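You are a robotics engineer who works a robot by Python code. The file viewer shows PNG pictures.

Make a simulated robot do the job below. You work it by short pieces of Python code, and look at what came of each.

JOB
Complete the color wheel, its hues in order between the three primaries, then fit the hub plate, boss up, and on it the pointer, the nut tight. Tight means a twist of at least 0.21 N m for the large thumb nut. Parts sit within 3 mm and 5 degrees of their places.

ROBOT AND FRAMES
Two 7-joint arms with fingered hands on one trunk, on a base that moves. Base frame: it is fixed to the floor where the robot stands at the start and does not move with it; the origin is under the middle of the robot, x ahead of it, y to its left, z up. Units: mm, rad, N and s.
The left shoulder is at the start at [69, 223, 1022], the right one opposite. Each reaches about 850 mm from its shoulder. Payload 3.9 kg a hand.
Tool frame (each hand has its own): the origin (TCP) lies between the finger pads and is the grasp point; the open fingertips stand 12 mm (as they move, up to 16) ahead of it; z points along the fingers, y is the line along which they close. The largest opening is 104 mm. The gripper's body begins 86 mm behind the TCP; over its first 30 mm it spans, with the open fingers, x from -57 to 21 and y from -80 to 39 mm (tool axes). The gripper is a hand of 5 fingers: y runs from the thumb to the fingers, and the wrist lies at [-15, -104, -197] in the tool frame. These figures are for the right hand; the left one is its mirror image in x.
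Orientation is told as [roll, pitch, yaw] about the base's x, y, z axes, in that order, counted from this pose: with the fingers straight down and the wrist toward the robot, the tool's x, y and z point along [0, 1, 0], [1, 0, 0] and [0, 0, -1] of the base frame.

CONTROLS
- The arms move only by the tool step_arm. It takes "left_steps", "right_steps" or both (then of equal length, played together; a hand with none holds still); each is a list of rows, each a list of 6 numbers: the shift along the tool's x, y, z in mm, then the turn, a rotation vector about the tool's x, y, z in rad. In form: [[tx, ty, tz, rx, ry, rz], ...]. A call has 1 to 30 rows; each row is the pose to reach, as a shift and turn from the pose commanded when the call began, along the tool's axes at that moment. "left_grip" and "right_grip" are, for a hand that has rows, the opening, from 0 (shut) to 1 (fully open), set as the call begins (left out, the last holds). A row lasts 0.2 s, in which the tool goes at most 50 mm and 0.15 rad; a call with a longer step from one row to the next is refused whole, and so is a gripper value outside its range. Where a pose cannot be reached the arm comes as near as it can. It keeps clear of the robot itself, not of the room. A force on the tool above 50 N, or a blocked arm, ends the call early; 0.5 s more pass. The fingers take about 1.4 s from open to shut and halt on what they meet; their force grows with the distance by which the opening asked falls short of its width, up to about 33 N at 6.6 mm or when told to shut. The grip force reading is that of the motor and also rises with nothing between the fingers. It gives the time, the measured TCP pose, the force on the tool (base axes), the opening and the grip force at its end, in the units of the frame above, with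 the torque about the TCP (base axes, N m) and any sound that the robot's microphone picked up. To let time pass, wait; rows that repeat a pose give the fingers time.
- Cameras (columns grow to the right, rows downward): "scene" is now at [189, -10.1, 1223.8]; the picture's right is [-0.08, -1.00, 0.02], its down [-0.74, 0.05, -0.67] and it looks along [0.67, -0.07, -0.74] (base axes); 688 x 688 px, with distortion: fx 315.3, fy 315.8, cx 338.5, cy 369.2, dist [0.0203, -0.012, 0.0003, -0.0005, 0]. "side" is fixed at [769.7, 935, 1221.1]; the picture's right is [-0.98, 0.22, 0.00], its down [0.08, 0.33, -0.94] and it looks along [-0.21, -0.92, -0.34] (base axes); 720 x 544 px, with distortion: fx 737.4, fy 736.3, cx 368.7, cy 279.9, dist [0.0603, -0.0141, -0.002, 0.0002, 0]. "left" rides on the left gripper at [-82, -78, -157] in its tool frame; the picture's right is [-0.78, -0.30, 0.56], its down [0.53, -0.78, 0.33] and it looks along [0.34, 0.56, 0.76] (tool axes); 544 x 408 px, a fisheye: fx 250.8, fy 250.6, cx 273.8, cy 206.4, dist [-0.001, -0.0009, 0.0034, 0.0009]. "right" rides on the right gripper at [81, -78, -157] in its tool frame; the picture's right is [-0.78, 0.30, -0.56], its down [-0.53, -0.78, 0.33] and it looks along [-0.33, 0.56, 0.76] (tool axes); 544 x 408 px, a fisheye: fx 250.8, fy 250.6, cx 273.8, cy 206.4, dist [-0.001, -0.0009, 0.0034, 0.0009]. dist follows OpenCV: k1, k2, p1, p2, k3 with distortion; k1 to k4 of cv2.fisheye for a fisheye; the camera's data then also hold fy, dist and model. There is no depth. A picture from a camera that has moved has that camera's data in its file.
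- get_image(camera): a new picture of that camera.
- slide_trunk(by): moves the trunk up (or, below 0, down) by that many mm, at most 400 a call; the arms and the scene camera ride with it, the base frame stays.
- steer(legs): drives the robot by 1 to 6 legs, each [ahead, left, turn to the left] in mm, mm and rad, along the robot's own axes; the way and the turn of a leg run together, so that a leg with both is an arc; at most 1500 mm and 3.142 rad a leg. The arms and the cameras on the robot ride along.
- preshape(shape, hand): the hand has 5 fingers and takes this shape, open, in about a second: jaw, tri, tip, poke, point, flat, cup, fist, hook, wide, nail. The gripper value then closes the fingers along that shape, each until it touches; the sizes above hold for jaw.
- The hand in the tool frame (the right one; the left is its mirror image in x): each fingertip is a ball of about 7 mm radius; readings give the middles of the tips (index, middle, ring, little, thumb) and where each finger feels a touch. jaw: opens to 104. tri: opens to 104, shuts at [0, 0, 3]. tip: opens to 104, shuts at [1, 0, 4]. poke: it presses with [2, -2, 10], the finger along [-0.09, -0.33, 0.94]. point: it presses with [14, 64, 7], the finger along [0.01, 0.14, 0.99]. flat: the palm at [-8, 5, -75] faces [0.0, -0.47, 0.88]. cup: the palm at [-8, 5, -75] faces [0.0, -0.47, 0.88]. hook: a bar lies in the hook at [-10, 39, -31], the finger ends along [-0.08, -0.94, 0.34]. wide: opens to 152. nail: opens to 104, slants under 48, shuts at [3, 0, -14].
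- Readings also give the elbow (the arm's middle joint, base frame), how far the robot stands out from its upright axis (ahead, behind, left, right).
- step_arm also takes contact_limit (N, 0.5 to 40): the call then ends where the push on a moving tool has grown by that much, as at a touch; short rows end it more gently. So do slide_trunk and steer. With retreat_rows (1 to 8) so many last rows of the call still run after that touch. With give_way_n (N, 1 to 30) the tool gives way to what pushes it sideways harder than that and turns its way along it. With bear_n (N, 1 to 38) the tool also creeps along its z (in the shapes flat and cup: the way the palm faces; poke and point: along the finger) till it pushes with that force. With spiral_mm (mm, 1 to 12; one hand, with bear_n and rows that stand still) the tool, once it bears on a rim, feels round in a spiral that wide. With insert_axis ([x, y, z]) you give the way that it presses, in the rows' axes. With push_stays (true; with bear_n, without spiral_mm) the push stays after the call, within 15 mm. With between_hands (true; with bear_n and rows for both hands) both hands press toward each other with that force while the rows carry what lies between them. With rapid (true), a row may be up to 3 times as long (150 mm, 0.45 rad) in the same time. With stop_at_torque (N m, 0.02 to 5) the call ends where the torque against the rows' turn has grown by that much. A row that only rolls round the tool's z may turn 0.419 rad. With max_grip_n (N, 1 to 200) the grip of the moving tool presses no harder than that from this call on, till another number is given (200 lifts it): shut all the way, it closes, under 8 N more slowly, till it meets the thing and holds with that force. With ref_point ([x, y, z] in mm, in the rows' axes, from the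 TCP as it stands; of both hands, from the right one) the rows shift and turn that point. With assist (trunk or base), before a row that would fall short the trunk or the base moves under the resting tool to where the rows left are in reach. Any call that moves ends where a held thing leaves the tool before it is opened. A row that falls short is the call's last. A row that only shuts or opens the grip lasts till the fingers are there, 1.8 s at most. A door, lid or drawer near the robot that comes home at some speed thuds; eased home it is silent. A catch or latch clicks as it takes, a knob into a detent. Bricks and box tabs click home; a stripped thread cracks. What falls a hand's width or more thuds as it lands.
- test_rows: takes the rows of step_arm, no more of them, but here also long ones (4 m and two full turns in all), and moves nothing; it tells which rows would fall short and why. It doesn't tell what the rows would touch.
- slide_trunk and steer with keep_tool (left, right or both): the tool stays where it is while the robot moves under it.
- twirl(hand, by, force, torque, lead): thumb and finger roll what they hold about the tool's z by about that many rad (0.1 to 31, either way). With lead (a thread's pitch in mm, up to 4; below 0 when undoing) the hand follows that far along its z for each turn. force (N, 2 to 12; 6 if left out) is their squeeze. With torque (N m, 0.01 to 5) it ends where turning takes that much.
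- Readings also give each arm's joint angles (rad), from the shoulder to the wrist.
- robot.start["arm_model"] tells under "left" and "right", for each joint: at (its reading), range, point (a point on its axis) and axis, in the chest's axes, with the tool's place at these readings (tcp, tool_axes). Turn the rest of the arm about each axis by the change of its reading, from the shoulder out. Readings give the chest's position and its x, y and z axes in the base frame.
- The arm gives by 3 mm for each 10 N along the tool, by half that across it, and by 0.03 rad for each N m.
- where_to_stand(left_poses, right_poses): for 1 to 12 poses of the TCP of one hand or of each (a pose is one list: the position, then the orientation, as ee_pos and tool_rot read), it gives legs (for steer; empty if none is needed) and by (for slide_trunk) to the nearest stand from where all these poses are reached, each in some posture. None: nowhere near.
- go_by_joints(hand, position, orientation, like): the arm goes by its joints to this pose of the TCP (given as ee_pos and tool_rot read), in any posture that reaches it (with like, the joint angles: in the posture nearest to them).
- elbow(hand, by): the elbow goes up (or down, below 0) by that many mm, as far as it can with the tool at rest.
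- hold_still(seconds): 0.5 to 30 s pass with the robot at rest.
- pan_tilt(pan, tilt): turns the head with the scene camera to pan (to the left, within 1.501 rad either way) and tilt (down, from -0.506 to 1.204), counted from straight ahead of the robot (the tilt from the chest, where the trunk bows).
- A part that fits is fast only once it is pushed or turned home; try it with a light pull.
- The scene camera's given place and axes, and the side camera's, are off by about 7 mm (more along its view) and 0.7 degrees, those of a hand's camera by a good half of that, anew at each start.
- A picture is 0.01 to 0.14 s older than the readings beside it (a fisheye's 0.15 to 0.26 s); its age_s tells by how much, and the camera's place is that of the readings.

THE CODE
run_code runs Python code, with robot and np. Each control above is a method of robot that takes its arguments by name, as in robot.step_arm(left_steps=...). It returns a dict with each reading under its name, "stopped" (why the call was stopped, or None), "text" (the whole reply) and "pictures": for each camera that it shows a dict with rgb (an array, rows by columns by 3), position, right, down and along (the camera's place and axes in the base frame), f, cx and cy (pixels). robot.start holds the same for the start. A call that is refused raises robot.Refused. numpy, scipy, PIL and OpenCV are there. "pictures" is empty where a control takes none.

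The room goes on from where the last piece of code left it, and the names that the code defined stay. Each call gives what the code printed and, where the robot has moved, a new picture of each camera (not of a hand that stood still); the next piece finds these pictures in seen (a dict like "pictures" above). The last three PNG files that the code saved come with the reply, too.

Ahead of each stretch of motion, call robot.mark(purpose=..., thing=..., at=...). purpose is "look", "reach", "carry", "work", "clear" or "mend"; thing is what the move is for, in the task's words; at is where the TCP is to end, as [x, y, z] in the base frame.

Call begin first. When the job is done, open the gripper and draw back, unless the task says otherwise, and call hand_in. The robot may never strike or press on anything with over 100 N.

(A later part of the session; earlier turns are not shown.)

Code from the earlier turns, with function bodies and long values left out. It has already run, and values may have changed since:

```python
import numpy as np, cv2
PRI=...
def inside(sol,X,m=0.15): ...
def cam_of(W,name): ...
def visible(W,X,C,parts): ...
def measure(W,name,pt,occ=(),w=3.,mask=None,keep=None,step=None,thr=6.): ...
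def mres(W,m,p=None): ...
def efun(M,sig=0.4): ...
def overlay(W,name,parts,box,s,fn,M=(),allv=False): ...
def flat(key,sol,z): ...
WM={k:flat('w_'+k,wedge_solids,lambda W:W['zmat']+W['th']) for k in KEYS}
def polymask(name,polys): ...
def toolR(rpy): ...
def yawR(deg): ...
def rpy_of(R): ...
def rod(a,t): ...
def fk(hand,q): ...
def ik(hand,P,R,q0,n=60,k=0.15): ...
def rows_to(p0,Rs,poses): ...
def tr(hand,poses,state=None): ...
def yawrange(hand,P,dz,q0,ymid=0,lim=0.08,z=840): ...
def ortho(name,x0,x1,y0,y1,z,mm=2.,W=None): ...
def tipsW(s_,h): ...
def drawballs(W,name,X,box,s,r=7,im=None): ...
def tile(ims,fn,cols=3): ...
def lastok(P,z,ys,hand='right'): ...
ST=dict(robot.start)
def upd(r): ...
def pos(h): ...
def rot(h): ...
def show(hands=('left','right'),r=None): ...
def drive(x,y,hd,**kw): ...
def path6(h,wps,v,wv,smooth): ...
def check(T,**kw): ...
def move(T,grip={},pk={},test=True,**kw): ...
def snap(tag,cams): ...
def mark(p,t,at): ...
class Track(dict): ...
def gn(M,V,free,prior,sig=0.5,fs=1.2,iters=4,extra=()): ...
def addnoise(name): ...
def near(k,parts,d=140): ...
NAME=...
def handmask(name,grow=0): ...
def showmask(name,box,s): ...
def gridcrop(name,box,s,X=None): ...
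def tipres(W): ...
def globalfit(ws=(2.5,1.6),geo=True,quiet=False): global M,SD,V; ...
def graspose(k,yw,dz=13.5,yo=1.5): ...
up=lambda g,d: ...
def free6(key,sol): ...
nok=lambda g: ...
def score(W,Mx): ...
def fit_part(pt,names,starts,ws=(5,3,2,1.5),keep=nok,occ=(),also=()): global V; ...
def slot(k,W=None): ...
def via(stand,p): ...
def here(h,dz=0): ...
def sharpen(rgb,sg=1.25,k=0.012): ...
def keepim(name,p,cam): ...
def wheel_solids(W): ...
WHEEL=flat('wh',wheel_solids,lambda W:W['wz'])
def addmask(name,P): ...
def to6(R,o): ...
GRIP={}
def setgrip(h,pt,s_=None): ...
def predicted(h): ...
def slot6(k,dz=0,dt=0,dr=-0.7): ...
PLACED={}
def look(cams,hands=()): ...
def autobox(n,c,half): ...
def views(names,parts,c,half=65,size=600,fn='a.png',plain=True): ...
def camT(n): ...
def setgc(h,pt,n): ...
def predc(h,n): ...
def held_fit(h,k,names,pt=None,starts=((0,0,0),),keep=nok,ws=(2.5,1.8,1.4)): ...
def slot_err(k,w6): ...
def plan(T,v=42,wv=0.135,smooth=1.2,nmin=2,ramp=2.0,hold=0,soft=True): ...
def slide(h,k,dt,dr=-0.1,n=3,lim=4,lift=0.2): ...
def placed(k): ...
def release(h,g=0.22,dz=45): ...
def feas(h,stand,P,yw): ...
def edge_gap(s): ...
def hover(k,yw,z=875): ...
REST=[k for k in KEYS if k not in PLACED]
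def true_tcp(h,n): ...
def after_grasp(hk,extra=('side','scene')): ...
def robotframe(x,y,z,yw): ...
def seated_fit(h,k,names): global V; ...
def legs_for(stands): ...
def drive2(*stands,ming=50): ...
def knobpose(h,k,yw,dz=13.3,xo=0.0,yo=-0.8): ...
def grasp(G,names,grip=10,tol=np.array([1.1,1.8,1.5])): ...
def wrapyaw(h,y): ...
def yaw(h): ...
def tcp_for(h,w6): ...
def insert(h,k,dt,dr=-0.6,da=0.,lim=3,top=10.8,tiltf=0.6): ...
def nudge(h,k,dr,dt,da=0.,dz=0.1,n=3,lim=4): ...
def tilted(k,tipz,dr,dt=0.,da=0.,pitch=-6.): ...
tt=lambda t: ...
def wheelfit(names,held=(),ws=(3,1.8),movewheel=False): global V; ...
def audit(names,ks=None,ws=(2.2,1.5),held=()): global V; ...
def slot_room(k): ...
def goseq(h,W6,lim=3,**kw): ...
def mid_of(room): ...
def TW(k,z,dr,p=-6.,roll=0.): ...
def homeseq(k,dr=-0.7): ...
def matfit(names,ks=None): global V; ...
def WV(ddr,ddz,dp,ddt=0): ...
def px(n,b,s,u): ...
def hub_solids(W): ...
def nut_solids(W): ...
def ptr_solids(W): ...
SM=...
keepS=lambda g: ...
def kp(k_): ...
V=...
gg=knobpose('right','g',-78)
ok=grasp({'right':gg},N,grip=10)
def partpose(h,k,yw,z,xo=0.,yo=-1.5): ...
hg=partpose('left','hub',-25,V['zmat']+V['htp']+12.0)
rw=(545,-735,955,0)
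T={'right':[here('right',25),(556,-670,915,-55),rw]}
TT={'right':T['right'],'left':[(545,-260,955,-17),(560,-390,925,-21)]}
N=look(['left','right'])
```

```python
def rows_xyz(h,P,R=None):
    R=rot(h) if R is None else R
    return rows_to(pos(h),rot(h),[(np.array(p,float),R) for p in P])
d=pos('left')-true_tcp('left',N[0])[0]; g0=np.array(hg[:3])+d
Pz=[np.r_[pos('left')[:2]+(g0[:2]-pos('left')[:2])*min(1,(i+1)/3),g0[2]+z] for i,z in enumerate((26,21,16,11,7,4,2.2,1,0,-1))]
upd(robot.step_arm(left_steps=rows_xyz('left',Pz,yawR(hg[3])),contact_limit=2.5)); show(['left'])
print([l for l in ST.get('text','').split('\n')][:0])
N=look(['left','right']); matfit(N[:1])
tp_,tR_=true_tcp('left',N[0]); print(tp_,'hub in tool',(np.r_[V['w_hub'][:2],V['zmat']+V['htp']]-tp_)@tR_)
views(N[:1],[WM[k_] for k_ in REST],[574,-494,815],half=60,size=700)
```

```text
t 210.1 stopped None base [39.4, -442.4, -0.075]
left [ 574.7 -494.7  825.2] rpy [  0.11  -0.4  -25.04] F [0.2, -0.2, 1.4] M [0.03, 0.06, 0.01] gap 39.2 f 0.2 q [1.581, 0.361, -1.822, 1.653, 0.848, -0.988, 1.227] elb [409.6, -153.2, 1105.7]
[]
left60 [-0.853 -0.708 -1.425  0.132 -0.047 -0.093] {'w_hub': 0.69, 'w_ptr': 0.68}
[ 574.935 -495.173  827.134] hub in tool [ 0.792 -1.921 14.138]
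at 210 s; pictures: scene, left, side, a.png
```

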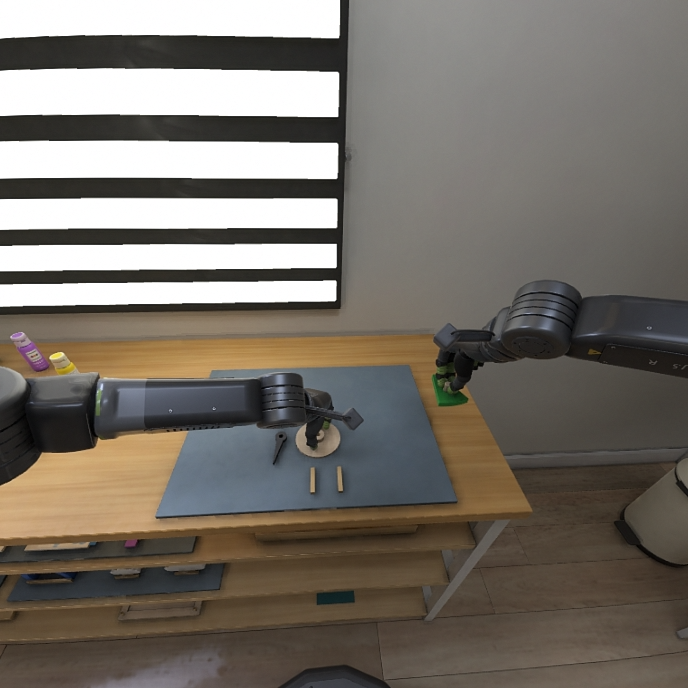

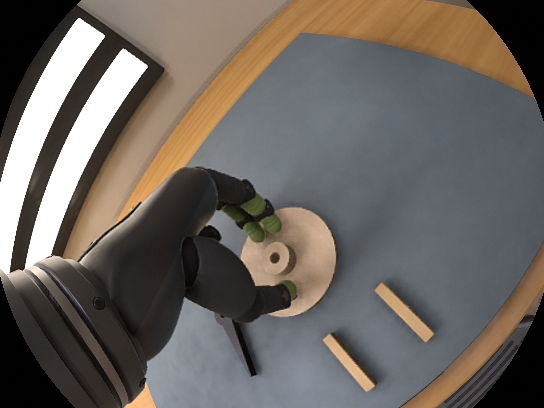

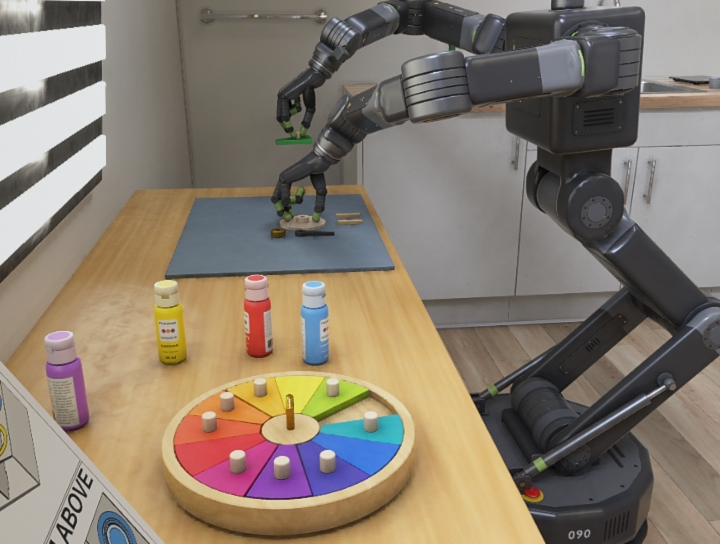

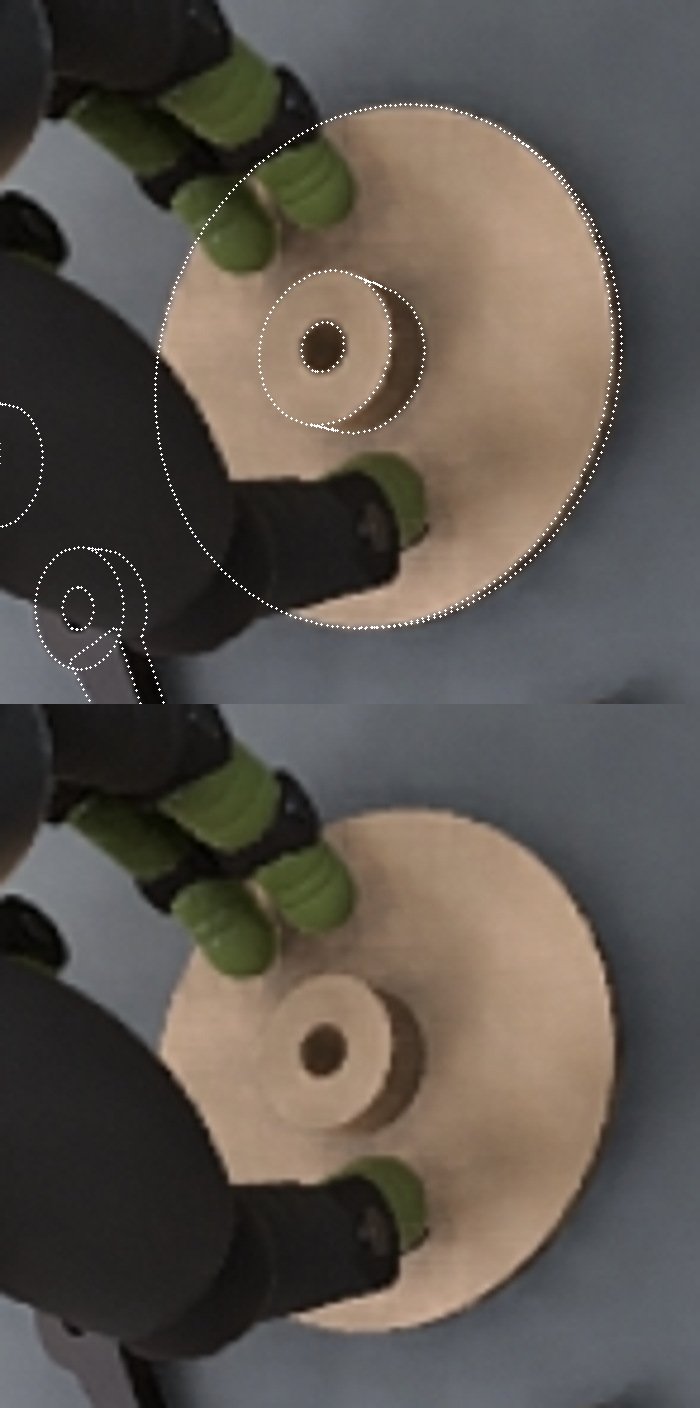

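```python
print(ST.get('left_touch'))
ST['left_touch']=None
r=upd(robot.step_arm(left_steps=[[0.4,0,1.2,0,0,0]]*6,left_grip=0.0,max_grip_n=12)); show(['left'])
print(r['text'][:1500])
N=look(['left','right'])
REST.remove('hub'); matfit(N[:1]); 
ph=free6('h_hub',hub_solids); b=np.r_[V['w_hub'][:2],V['zmat'],0,0,0]; V['h_hub']=b.copy(); PRI['h_hub']=(b,np.array([4,4,.5,1,1,.01]))
print(fit_part(ph,N[:1],[b],ws=(4,2.5,1.5),keep=kp('hub'))[:2], V['h_hub'])
tp_,tR_=true_tcp('left',N[0]); print(tp_,'hub in tool',(V['h_hub'][:3]+[0,0,V['htp']]-tp_)@tR_)
views(N[:1],[ph],[574,-494,815],half=60,size=700)
```

```text
[None, None, None, None, [-3.9, -31.4, 11.9]]
t 211.7 stopped None base [39.4, -442.4, -0.075]
left [ 575.8 -494.8  824.9] rpy [  0.06  -0.34 -25.04] F [-0.8, 1.2, 4.2] M [0.02, 0.05, -0.03] gap 19.0 f 11.9 q [1.581, 0.36, -1.822, 1.646, 0.853, -0.986, 1.22] elb [409.7, -151.0, 1103.2]
time_s: 211.7
left_ee_pos: [575.8, -494.8, 824.9]
left_tool_rot: [0.001, -0.006, -0.437]
left_force: [-0.8, 1.2, 4.2]
left_mean force: [-0.87, 0.57, 4.22]
left_moment: [0.02, 0.05, -0.03]
left_finger_gap: 19.0
left_finger_force: 11.9
left_shape: tri
left_fingertips: [[-9.0, 16.8, 4.2], [9.1, 16.2, 4.4], [24.9, -7.0, -57.4], [35.9, -7.8, -64.1], [-0.2, -16.1, 3.2]]
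left_touch: [[-5.4, 12.4, 4.5], [4.7, 13.3, 3.9], -, -, [-1.7, -14.0, 5.6]]
left_joint angles: [1.581, 0.36, -1.822, 1.646, 0.853, -0.986, 1.22]
left_elbow: [409.7, -151.0, 1103.2]
right_ee_pos: [545.1, -734.9, 953.3]
right_tool_rot: [-0.001, 0.003, -0.009]
right_force: [0.4, 0.1, 0.0]
right_mean force: [-0.09, 0.11, -0.4]
right_moment: [0.04, -0.02, -0.01]
right_finger_gap: 3.5
right_finger_force: 9.9
right_shape: tri
right_fingertips: [[9.1, 10.7, 4.1], [-9.6, 6.8, 4.3], [-26.5, -5.1, -64.8], [-36.6, -5.9, -70.1], [-0.5, -10.3, 3.4]]
right_touch: [[6.7, 7.0, 4.3], [-5.1, 4.3, 3.5], -, -, [1.1, -4.7, 4.0]]
right_joint angles: [2.079, 0.983, -2.049, 1.93, -1.936, 0.981, -2.122]
right_elbow: [216.7, -946.6, 1205.0]
left joints allow a turn about the tool's z of: [2.094, -2.269]
trunk travel left (down, up): [-248.0, 144.0]
robot x, y, heading: [39.4, -442.4, -0.075]
stands out: [593.0, 394.0, 387.0, 563.0]
chest position: [36.0, -445.7, 1132.6]
chest axes: [[0.994, -0.0785, -0.0767], [0.0788, 0.9969, 0.0011], [0.0763, -0.0072, 0.9971]]
head pan, tilt: [-0.087, 0.628]
left61 [-0.119  0.227 -0.127 -0.054 -0.066  0.017] {'w_ptr': 0.69}
(np.float64(0.7231185890950171), array([0.116, 0.065, 0.193, 0.259, 0.224, 0.01 ])) [ 576.386 -494.178  807.929    0.191   -0.325    0.   ]
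[ 575.706 -494.278  825.083] hub in tool [ 0.346  0.497 13.295]
at 212 s; pictures: scene, left, side, a.png
```

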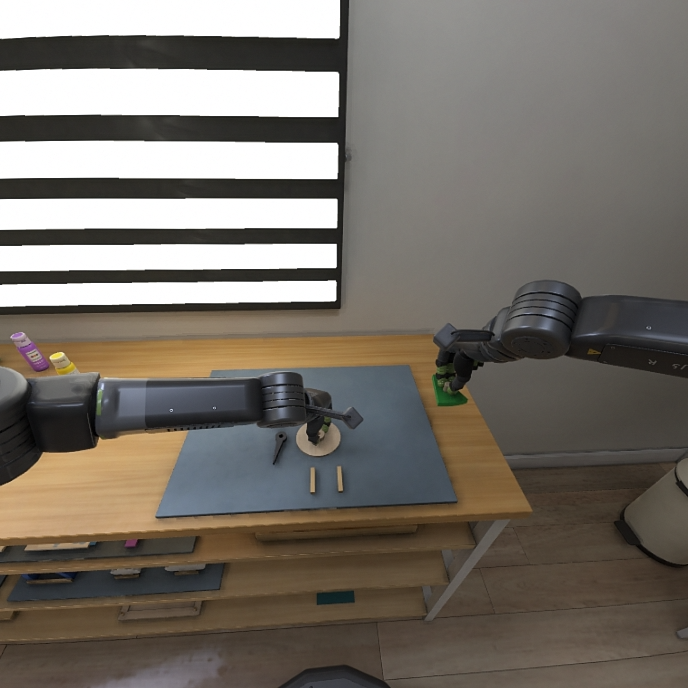

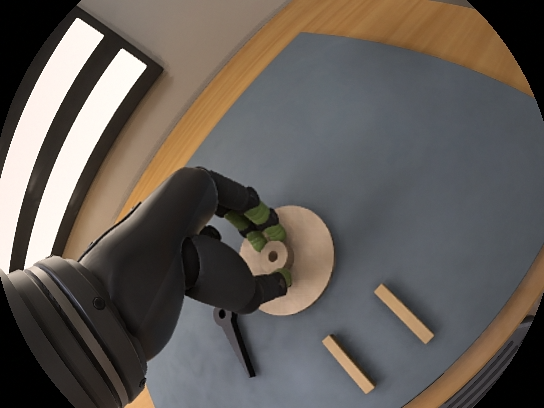

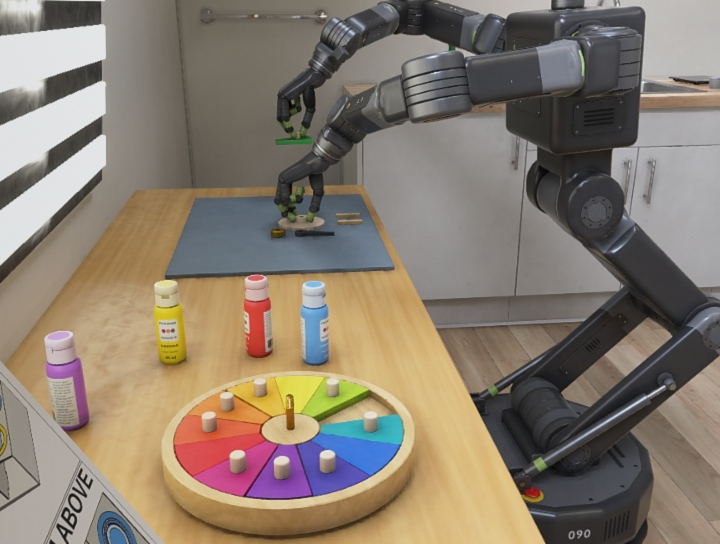

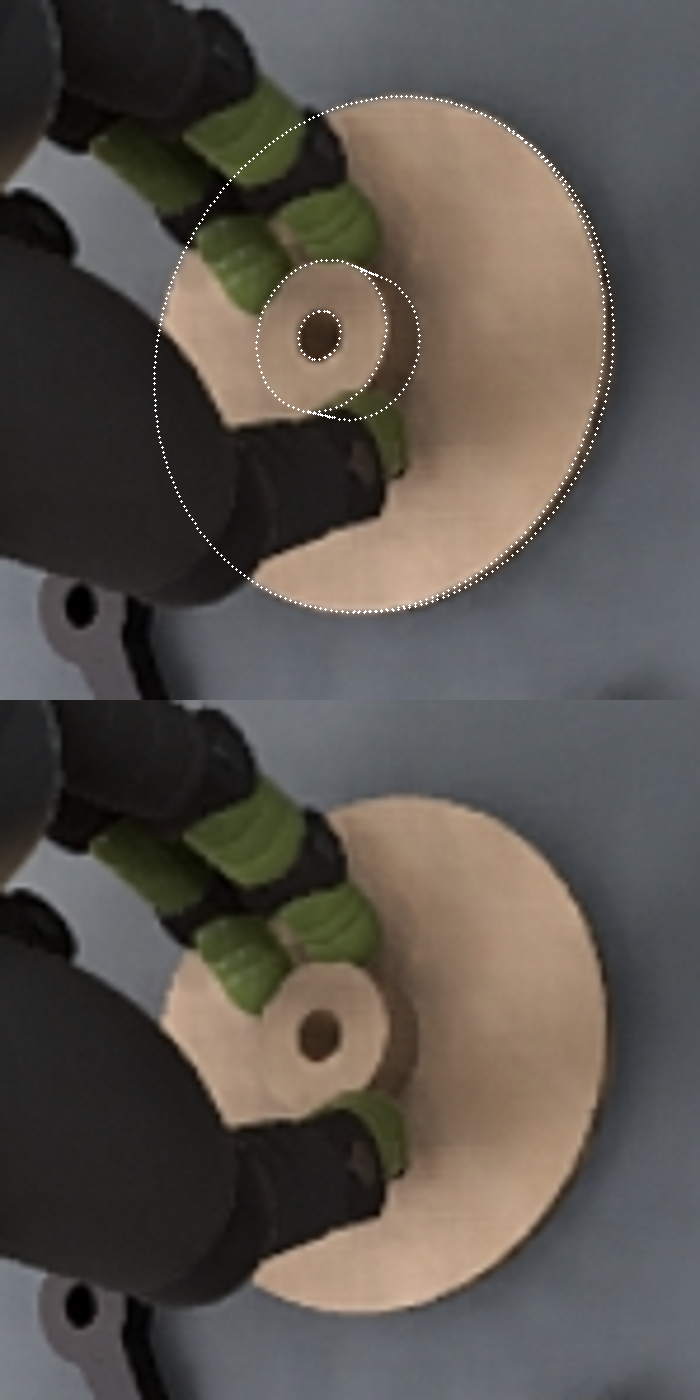

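```python
R_,o_=ph['pose'](V); GRIP['left']=(tR_.T@R_,(o_-tp_)@tR_); setgc('left',ph,N[0])
st=(120,335,-5.4)
dt,da=mid_of(slot_room('g')); gG=tcp_for('right',tilted('g',4,4.5,dt,da)); print(gG)
rp=via(st,(gG[0],gG[1],958,gG[5])); lp=robotframe(450,260,965,-15); print(rp,lp)
mark('carry',NAME['hub'],lp)
upd(robot.step_arm(left_steps=[[0,0,-z,0,0,0] for z in(3,9,17,26,32)])); show(['left']); print(ST['left_touch'])
N=look(['left'])
b=predc('left',N[0]); V['h_hub']=b.copy(); PRI['h_hub']=(b,np.array([4,4,4,3,3,.01]))
s_=fit_part(ph,N[:1],[b],ws=(4,2.5,1.5),keep=kp('hub'))[0]; print(s_,V['h_hub']-b)
if s_>0.5 and np.abs((V['h_hub']-b)[:3]).max()<3 and ST['left_finger_gap']>15:
    TT={'left':[(570,-470,900,-24),(545,-350,955,-22),lp],'right':[(545,-700,956,2),rp]}
    print(check(TT))
    move(TT); show(['left','right'])
```

```text
[625.642 281.593 863.358   0.418   6.072  19.914]
(np.float64(545.9764335426725), np.float64(-486.06492774852944), 958, np.float64(21.016870807322885)) (np.float64(507.61669204140634), np.float64(-216.84927556356007), 965, np.float64(-19.297183463481176))
t 213.2 stopped None base [39.4, -442.4, -0.075]
left [ 573.6 -495.7  856.6] rpy [  0.11  -0.4  -25.04] F [0.5, 0.2, 0.1] M [-0.01, -0.01, -0.02] gap 17.9 f 12.0 q [1.635, 0.372, -1.801, 1.681, 0.913, -1.019, 1.204] elb [412.5, -151.7, 1121.7]
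[[-6.0, 11.5, 4.4], [5.1, 13.9, 3.3], None, None, [0.1, -11.6, 3.1]]
0.7545948072152302 [-0.143 -0.131  0.128 -0.153 -0.334  0.   ]
every row is in reach
t 216.7 stopped None base [39.4, -442.4, -0.075]
left [ 509.  -216.2  961.9] rpy [ -0.4    0.4  -19.31] F [0.8, 0.5, 0.2] M [0.0, 0.03, 0.02] gap 17.9 f 12.0 q [1.885, 1.269, -1.738, 2.173, 1.251, -1.08, 0.745] elb [229.7, 73.7, 1156.4]
right [ 544.1 -487.   956.9] rpy [-0.23  0.23 21.08] F [0.2, 1.2, -0.3] M [0.01, 0.0, 0.02] gap 3.5 f 10.0 q [1.997, 0.421, -1.922, 1.829, -1.902, 0.948, -2.005] elb [338.1, -809.8, 1231.9]
at 217 s; pictures: scene, right, left, side
```

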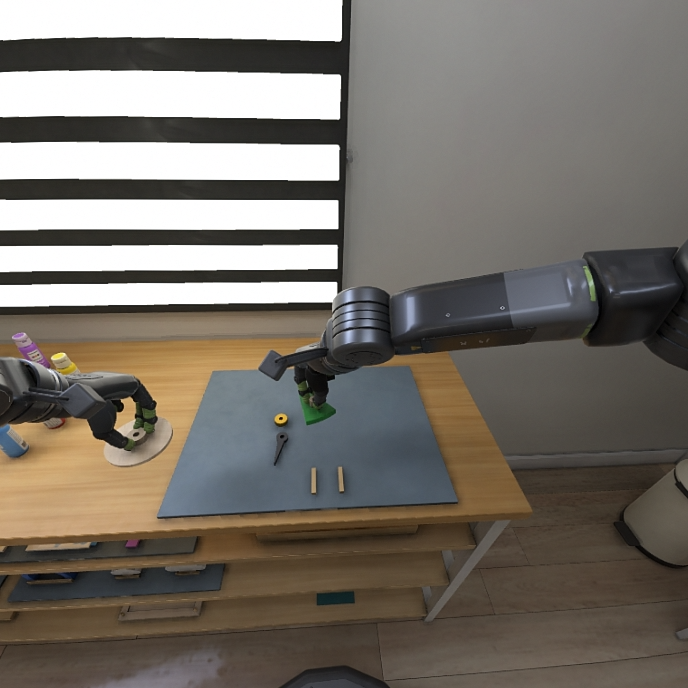

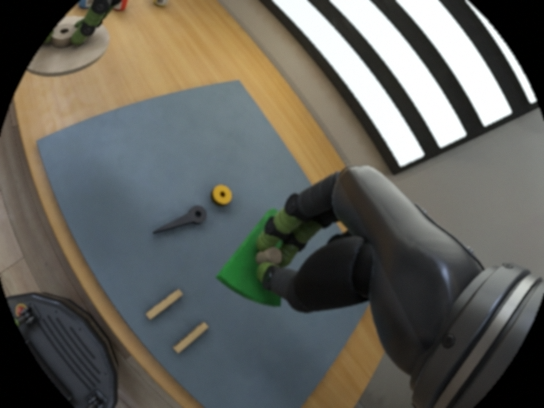

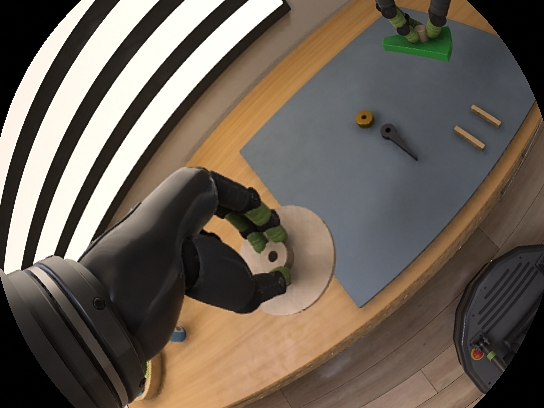

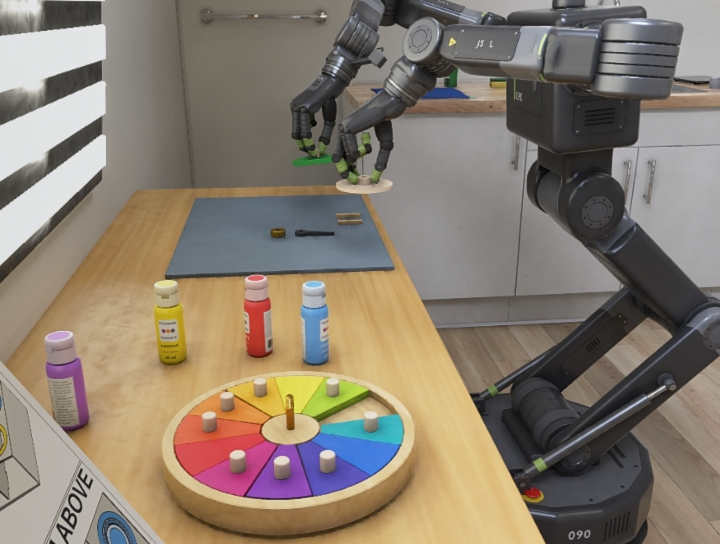

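```python
mark('carry',NAME['g'],gG)
drive2(st); show(['left','right'])
N=look(['right','side','scene','left'])
pt=held_fit('right','g',N[:3],starts=((0,0,0),(0,0,3),(0,0,-3),(0,0,6),(0,0,-6)))
views([N[0],N[1],N[3]],[WHEEL,pt]+list(PLACED.values()),V['h_g'][:3]-[0,0,30],half=110,size=620,plain=False)
```

```text
legs [[14.6, 781.44, -0.02]] least gap 101
t 221.2 stopped None base [126.3, 325.4, -0.099]
left [598.6 548.5 961.8] rpy [ -0.4    0.4  -20.63] F [0.1, 0.0, 0.3] M [-0.01, -0.01, 0.02] gap 18.0 f 11.7 q [1.885, 1.265, -1.738, 2.173, 1.25, -1.082, 0.749] elb [327.8, 839.3, 1156.0]
right [627.9 274.4 956.6] rpy [-0.23  0.29 19.6 ] F [0.0, -0.1, -0.4] M [0.05, 0.02, 0.0] gap 2.9 f 10.2 q [1.997, 0.426, -1.923, 1.833, -1.902, 0.946, -2.005] elb [412.8, -44.2, 1229.0]
wheel [700.58 305.78  17.16] e [0.287 0.736 2.144 0.092 0.129 0.053] score {'right63': np.float64(0.65), 'side63': np.float64(0.74), 'scene63': np.float64(0.44)}
pred [ 629.719  274.55   941.382    0.352   -0.138 -163.129] fit [ 628.722  276.17   944.1     -0.839   -2.054 -162.21 ] sd [0.059 0.061 0.067 0.193 0.118 0.122]
{'dr': -1.06, 'dt': 7.09, 'dz': 112.34, 'da': 0.63, 'roll': -0.84, 'pitch': -2.05}
at 221 s; pictures: scene, right, left, side, a.png
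```

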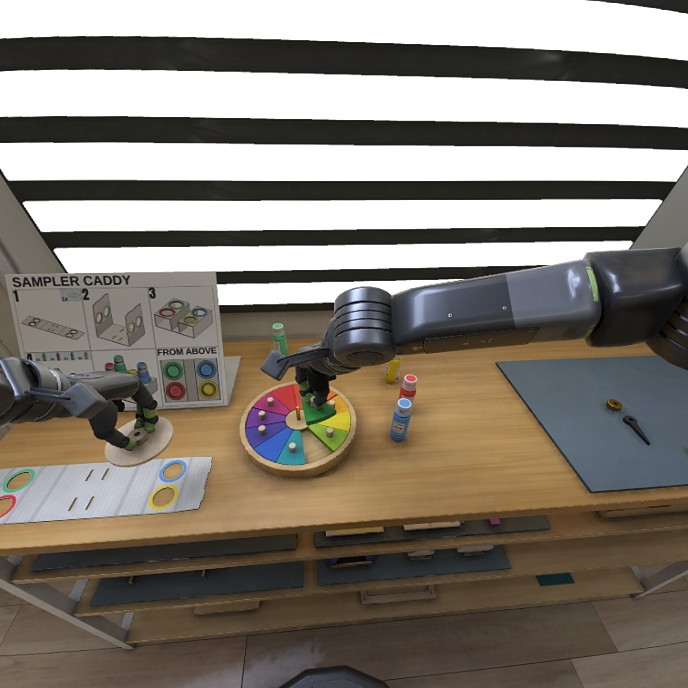

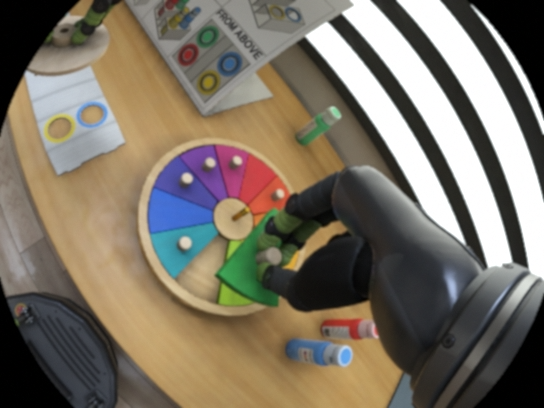

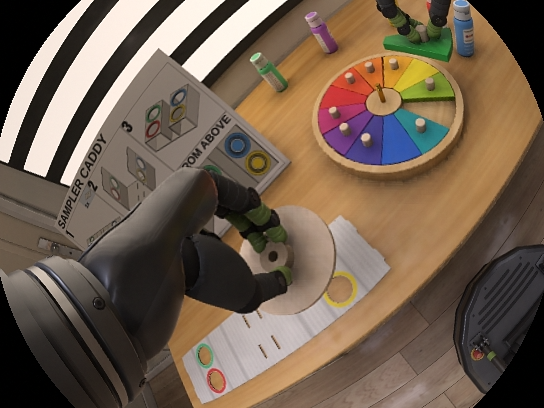

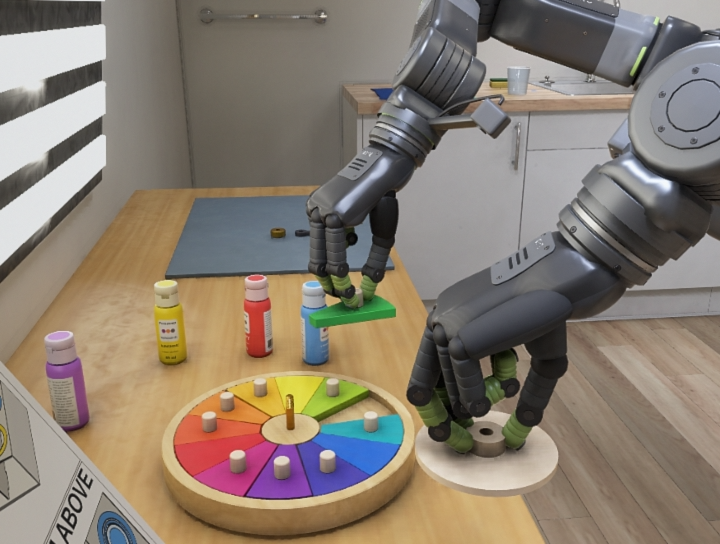

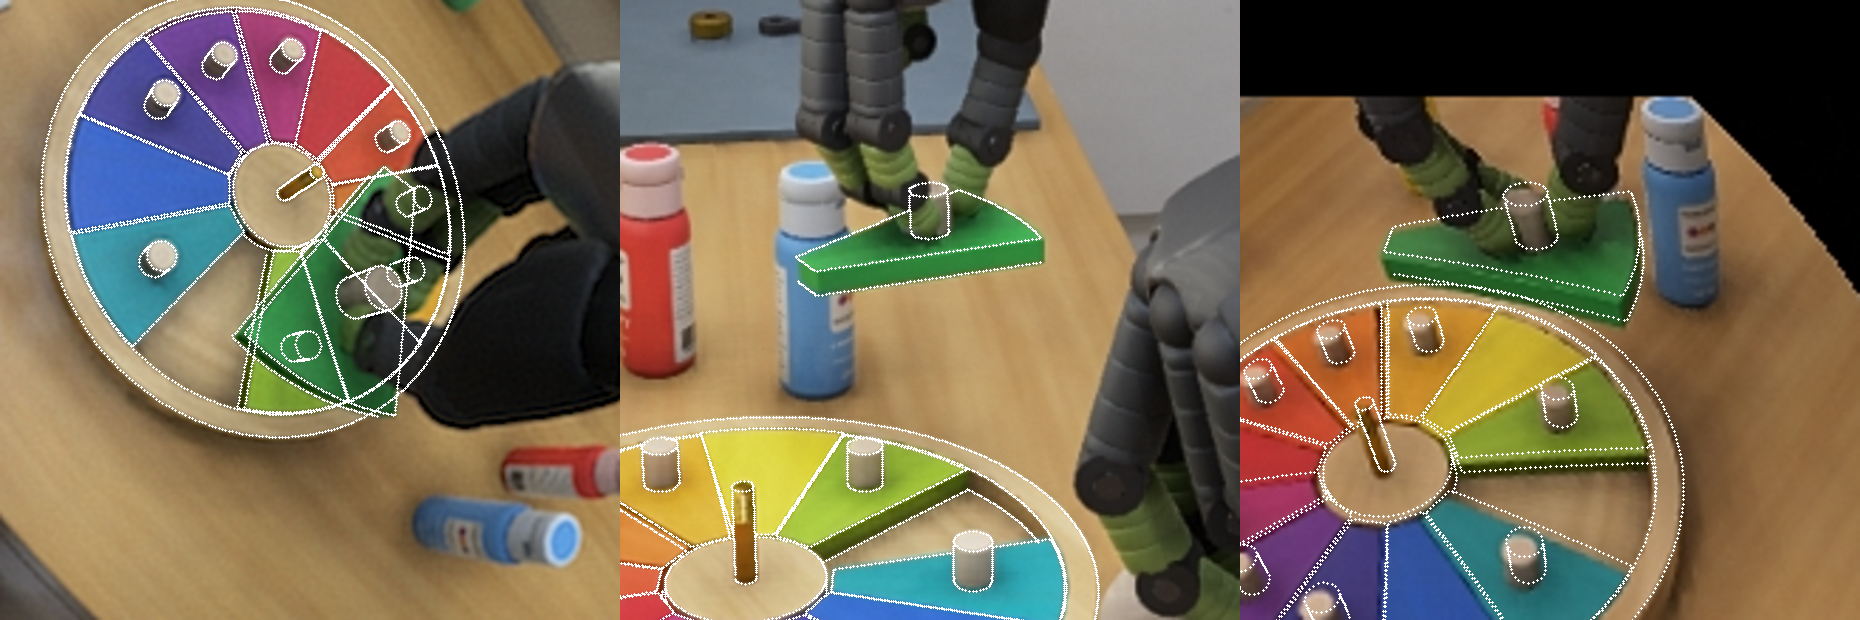

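```python
wheelfit([N[3]],[pt],ws=(4,2.5,1.6))
audit([N[0],N[1],N[3]],['bg','yg'],held=[pt]); room=slot_room('g'); print(room); dt,da=mid_of(room); print(dt,da)
gG=tcp_for('right',tilted('g',4,4.5,dt,da)); print(gG)
move({'right':[gG+[0,0,45,0,0,0],gG+[0,0,18,0,0,0],gG]},pk=dict(hold=1,v=32)); show(['right'])
N=look(['right','side','left'])
pt=held_fit('right','g',N,starts=((0,0,0),(0,0,2),(0,0,-2)))
c=slot6('g')[:3]
views(N,[WHEEL,pt]+list(PLACED.values()),c+[5,0,10],half=60,size=620)
```

```text
bg {'dr': -0.04, 'dt': -0.47, 'dz': 0.0, 'da': -0.18, 'roll': 0.0, 'pitch': 0.0}
yg {'dr': -0.11, 'dt': 0.82, 'dz': 0.0, 'da': -0.04, 'roll': 0.0, 'pitch': 0.0}
[[0.258 1.872]
 [0.098 1.976]]
0.1570189199739638 -0.11960187992368246
[622.452 280.179 862.385  -0.942   4.257  18.862]
t 222.7 stopped None base [126.2, 325.0, -0.099]
right [621.6 279.6 864.1] rpy [-0.92  4.24 18.74] F [0.3, 0.7, -0.5] M [-0.02, -0.03, -0.02] gap 2.9 f 10.5 q [1.833, 0.347, -1.998, 1.773, -2.053, 0.92, -1.909] elb [433.0, -23.1, 1182.3]
wheel [700.58 305.78  17.16] e [-0.783 -0.515  2.039  0.05   0.032  0.136] score {'right64': np.float64(0.63), 'side64': np.float64(0.8), 'left64': np.float64(0.68)}
pred [ 621.6    283.544  852.112   -0.049   -6.069 -163.157] fit [ 621.753  283.381  851.777   -0.015   -6.062 -163.42 ] sd [0.058 0.064 0.086 0.23  0.145 0.125]
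{'dr': 3.48, 'dt': -1.86, 'dz': 20.02, 'da': -0.58, 'roll': -0.01, 'pitch': -6.06}
at 223 s; pictures: scene, right, side, a.png
```

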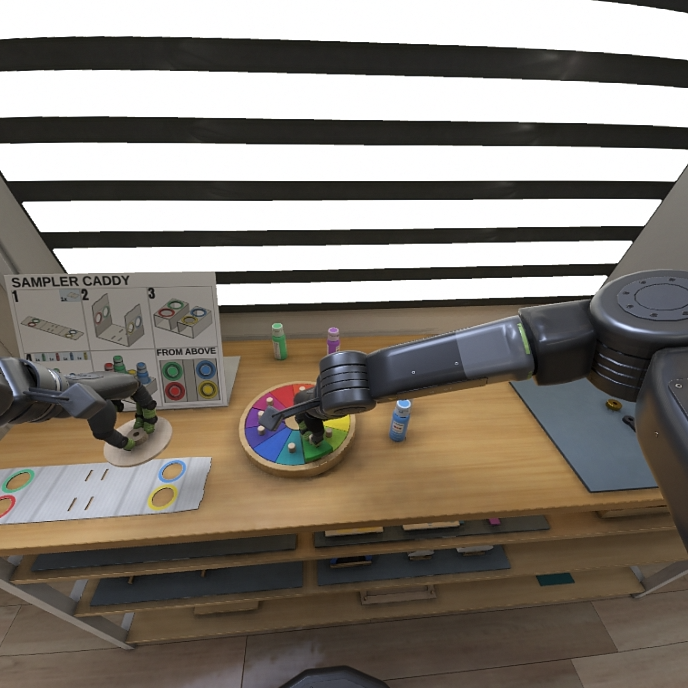

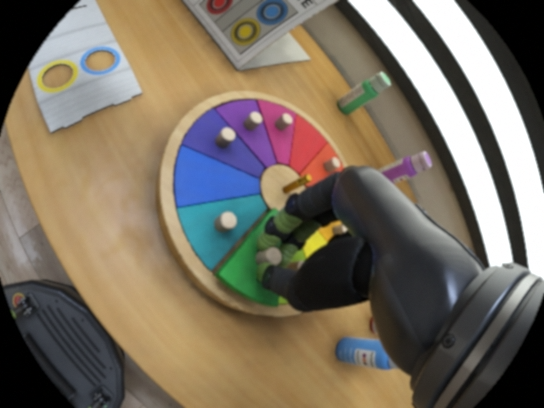

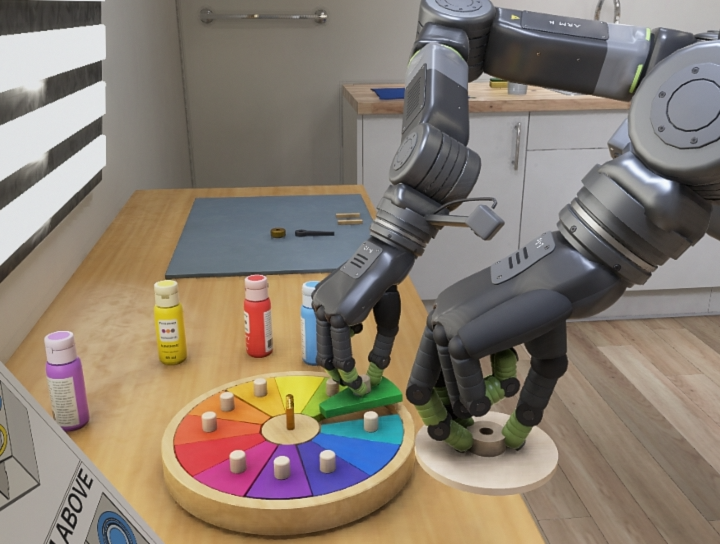

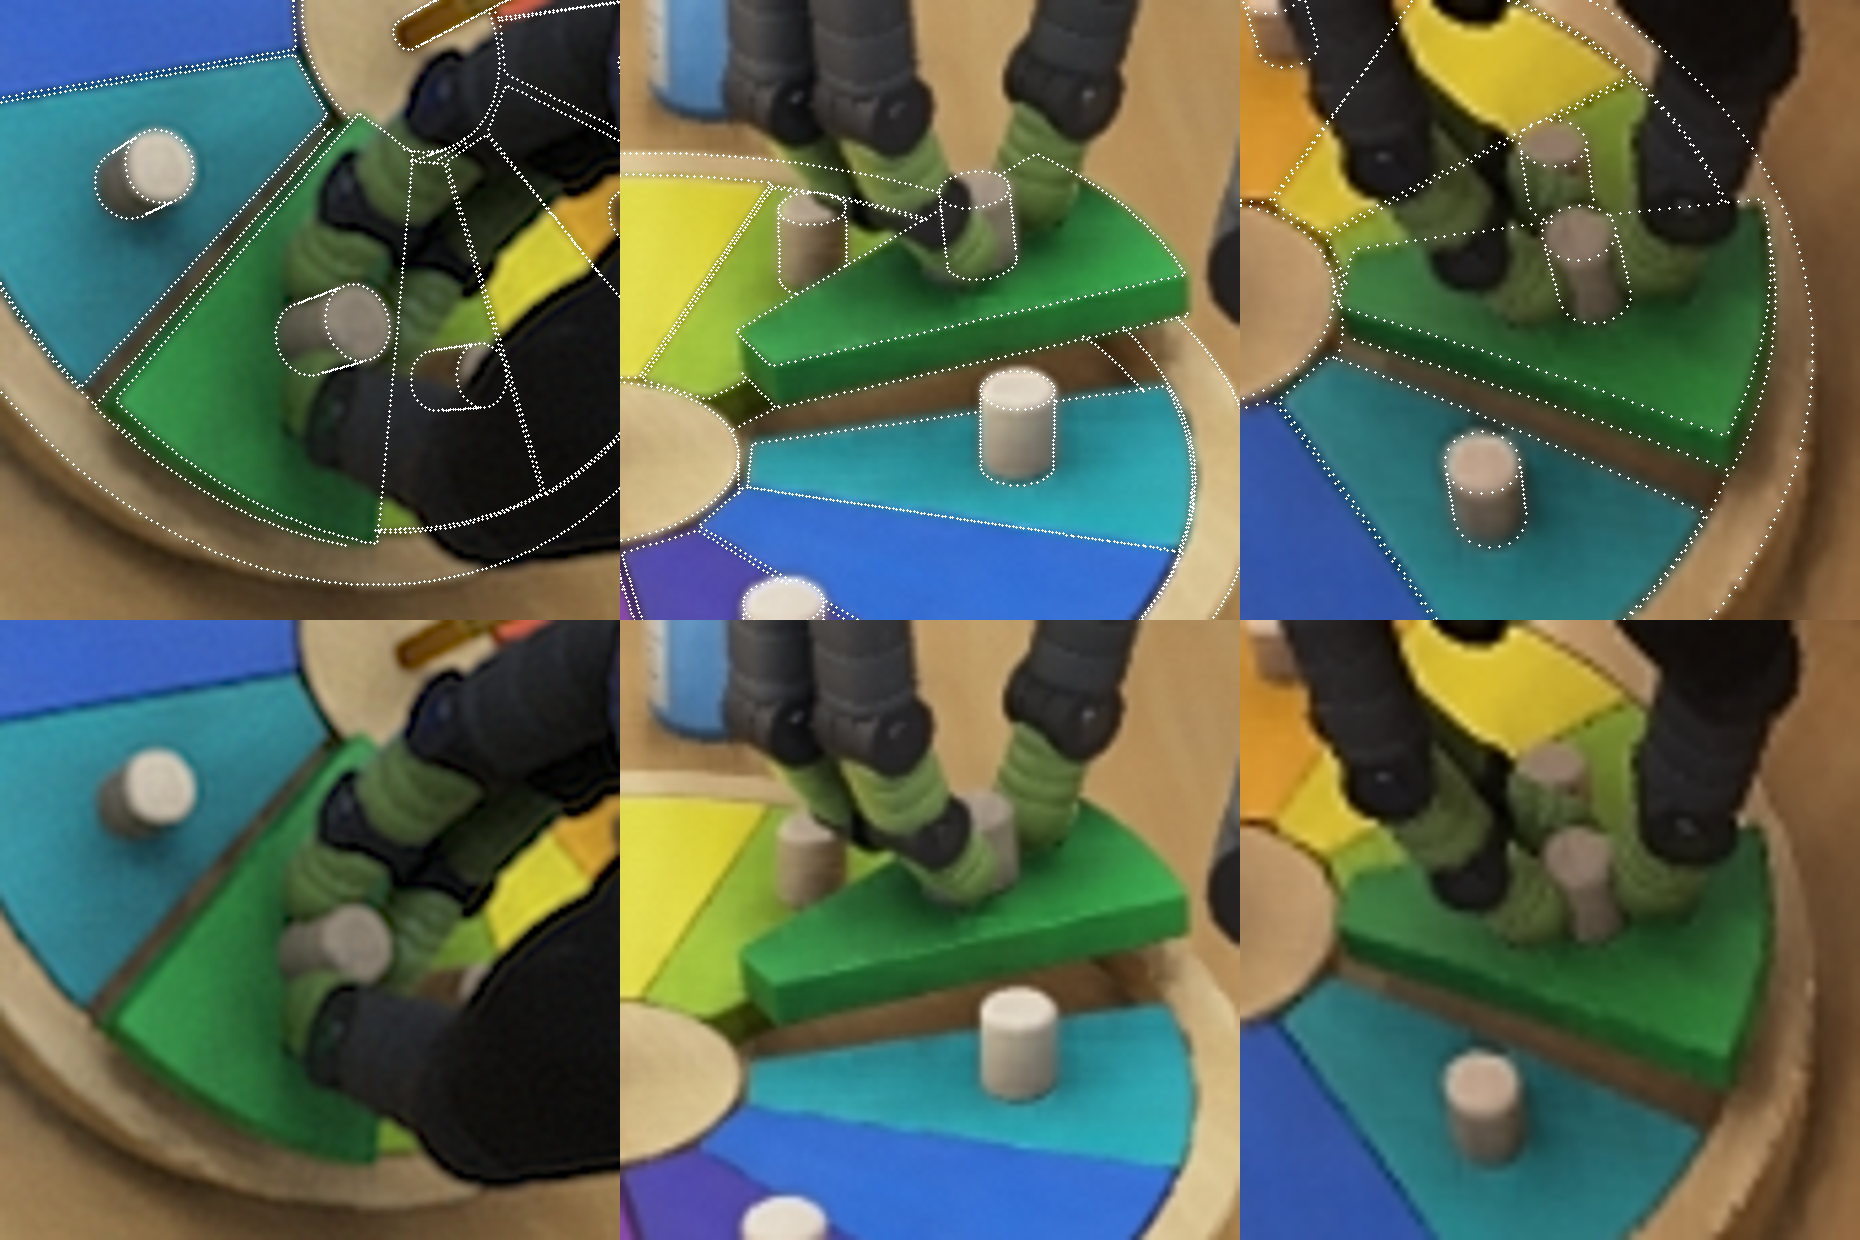

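```python
W6=[TW('g',z,4.8) for z in(3.5,1.5,-1,-3.5,-5.3,-5.6)]
r=goseq('right',W6)
N=look(['right','side','left'])
pt=held_fit('right','g',N,starts=((0,0,0),(0,0,2),(0,0,-2)))
views(N,[WHEEL,pt]+list(PLACED.values()),c+[5,0,5],half=60,size=620,plain=False)
```

```text
t 224.3 stopped None base [126.2, 325.1, -0.099]
right [624.  278.8 852.5] rpy [-0.86  4.3  19.31] F [-0.1, -0.3, 1.8] M [0.0, 0.05, 0.02] gap 4.9 f 9.8 q [1.806, 0.347, -2.011, 1.759, -2.077, 0.901, -1.913] elb [436.1, -21.2, 1173.6]
wheel [700.58 305.78  17.16] e [-0.079  0.276  1.965  0.011  0.123  0.101] score {'right65': np.float64(0.78), 'side65': np.float64(0.72), 'left65': np.float64(0.73)}
pred [ 622.592  280.825  838.738    0.043   -6.107 -162.992] fit [ 622.721  280.51   838.776   -0.07    -7.107 -162.12 ] sd [0.052 0.06  0.091 0.225 0.156 0.12 ]
{'dr': 3.4, 'dt': 1.17, 'dz': 7.02, 'da': 0.72, 'roll': -0.07, 'pitch': -7.11}
at 224 s; pictures: scene, right, side, a.png
```

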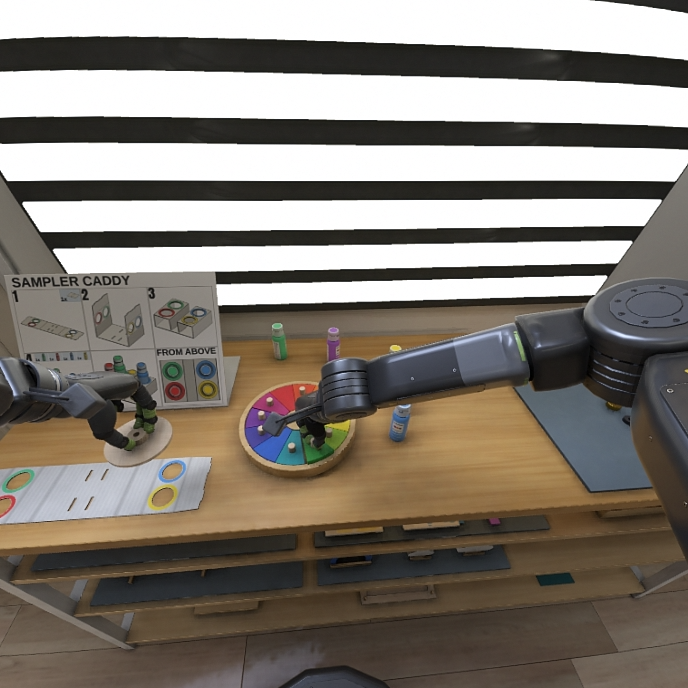

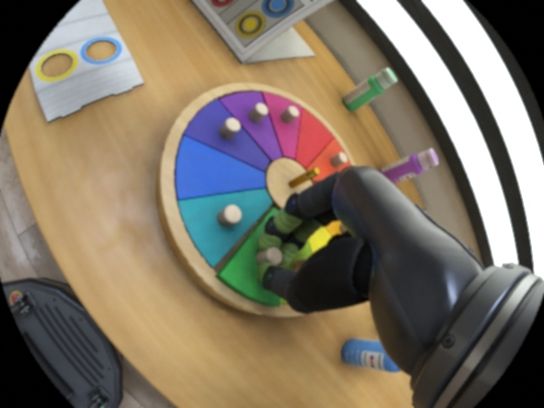

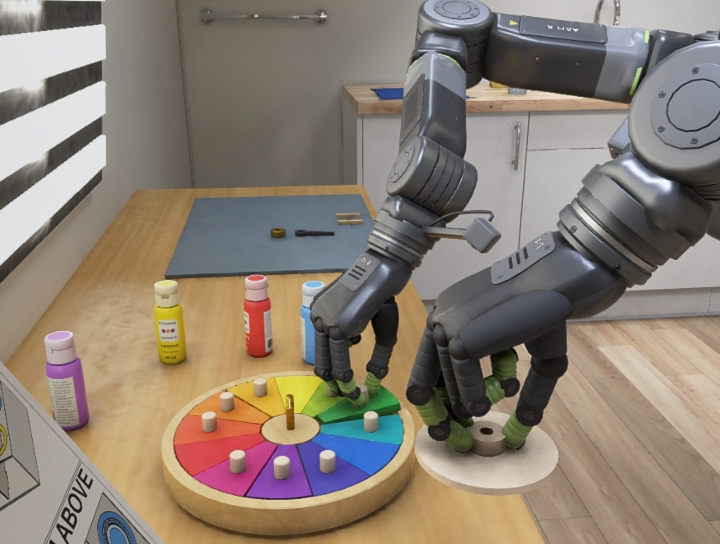

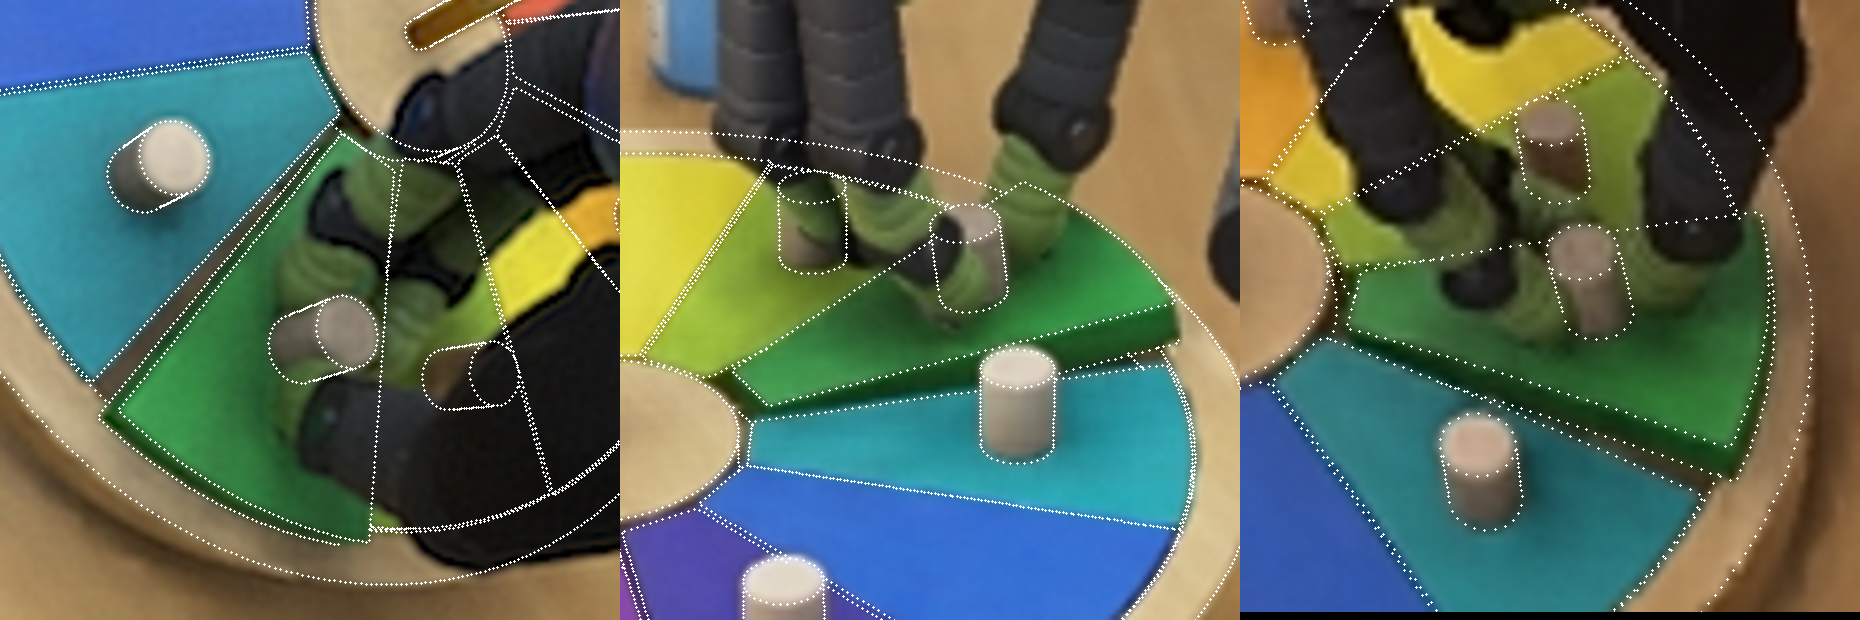

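```python
W6=homeseq('g',dr=-1.4)
mark('carry',NAME['g'],tcp_for('right',W6[-1]))
r=goseq('right',W6,lim=4.5)
N=look(['right','side','left'])
pt=held_fit('right','g',N,starts=((0,0,0),(0,0,2),(0,0,-2)))
views(N,[WHEEL,pt]+list(PLACED.values()),c+[5,0,3],half=60,size=620)
```

```text
t 226.8 stopped stopped in row 8 (right hand): the force on the tool changed by as much as was asked; the commanded pose now lies on the row's line, as far along as the tool got base [126.2, 325.1, -0.099]
right [625.6 281.2 844.5] rpy [-1.09 -3.04 18.45] F [0.1, -0.7, 0.7] M [-0.01, 0.05, -0.03] gap 5.3 f 10.2 q [1.766, 0.374, -2.025, 1.836, -2.342, 0.906, -1.719] elb [433.9, -30.8, 1161.3]
wheel [700.58 305.78  17.16] e [-0.634 -0.262  2.639 -0.037  0.026  0.103] score {'right66': np.float64(0.91), 'side66': np.float64(0.63), 'left66': np.float64(0.57)}
pred [ 626.439  282.967  831.796   -0.164    0.153 -162.785] fit [ 626.253  282.67   832.167    0.79    -1.94  -163.066] sd [0.076 0.055 0.1   0.244 0.168 0.12 ]
{'dr': -0.61, 'dt': 0.15, 'dz': 0.41, 'da': -0.23, 'roll': 0.79, 'pitch': -1.94}
at 227 s; pictures: scene, right, side, a.png
```

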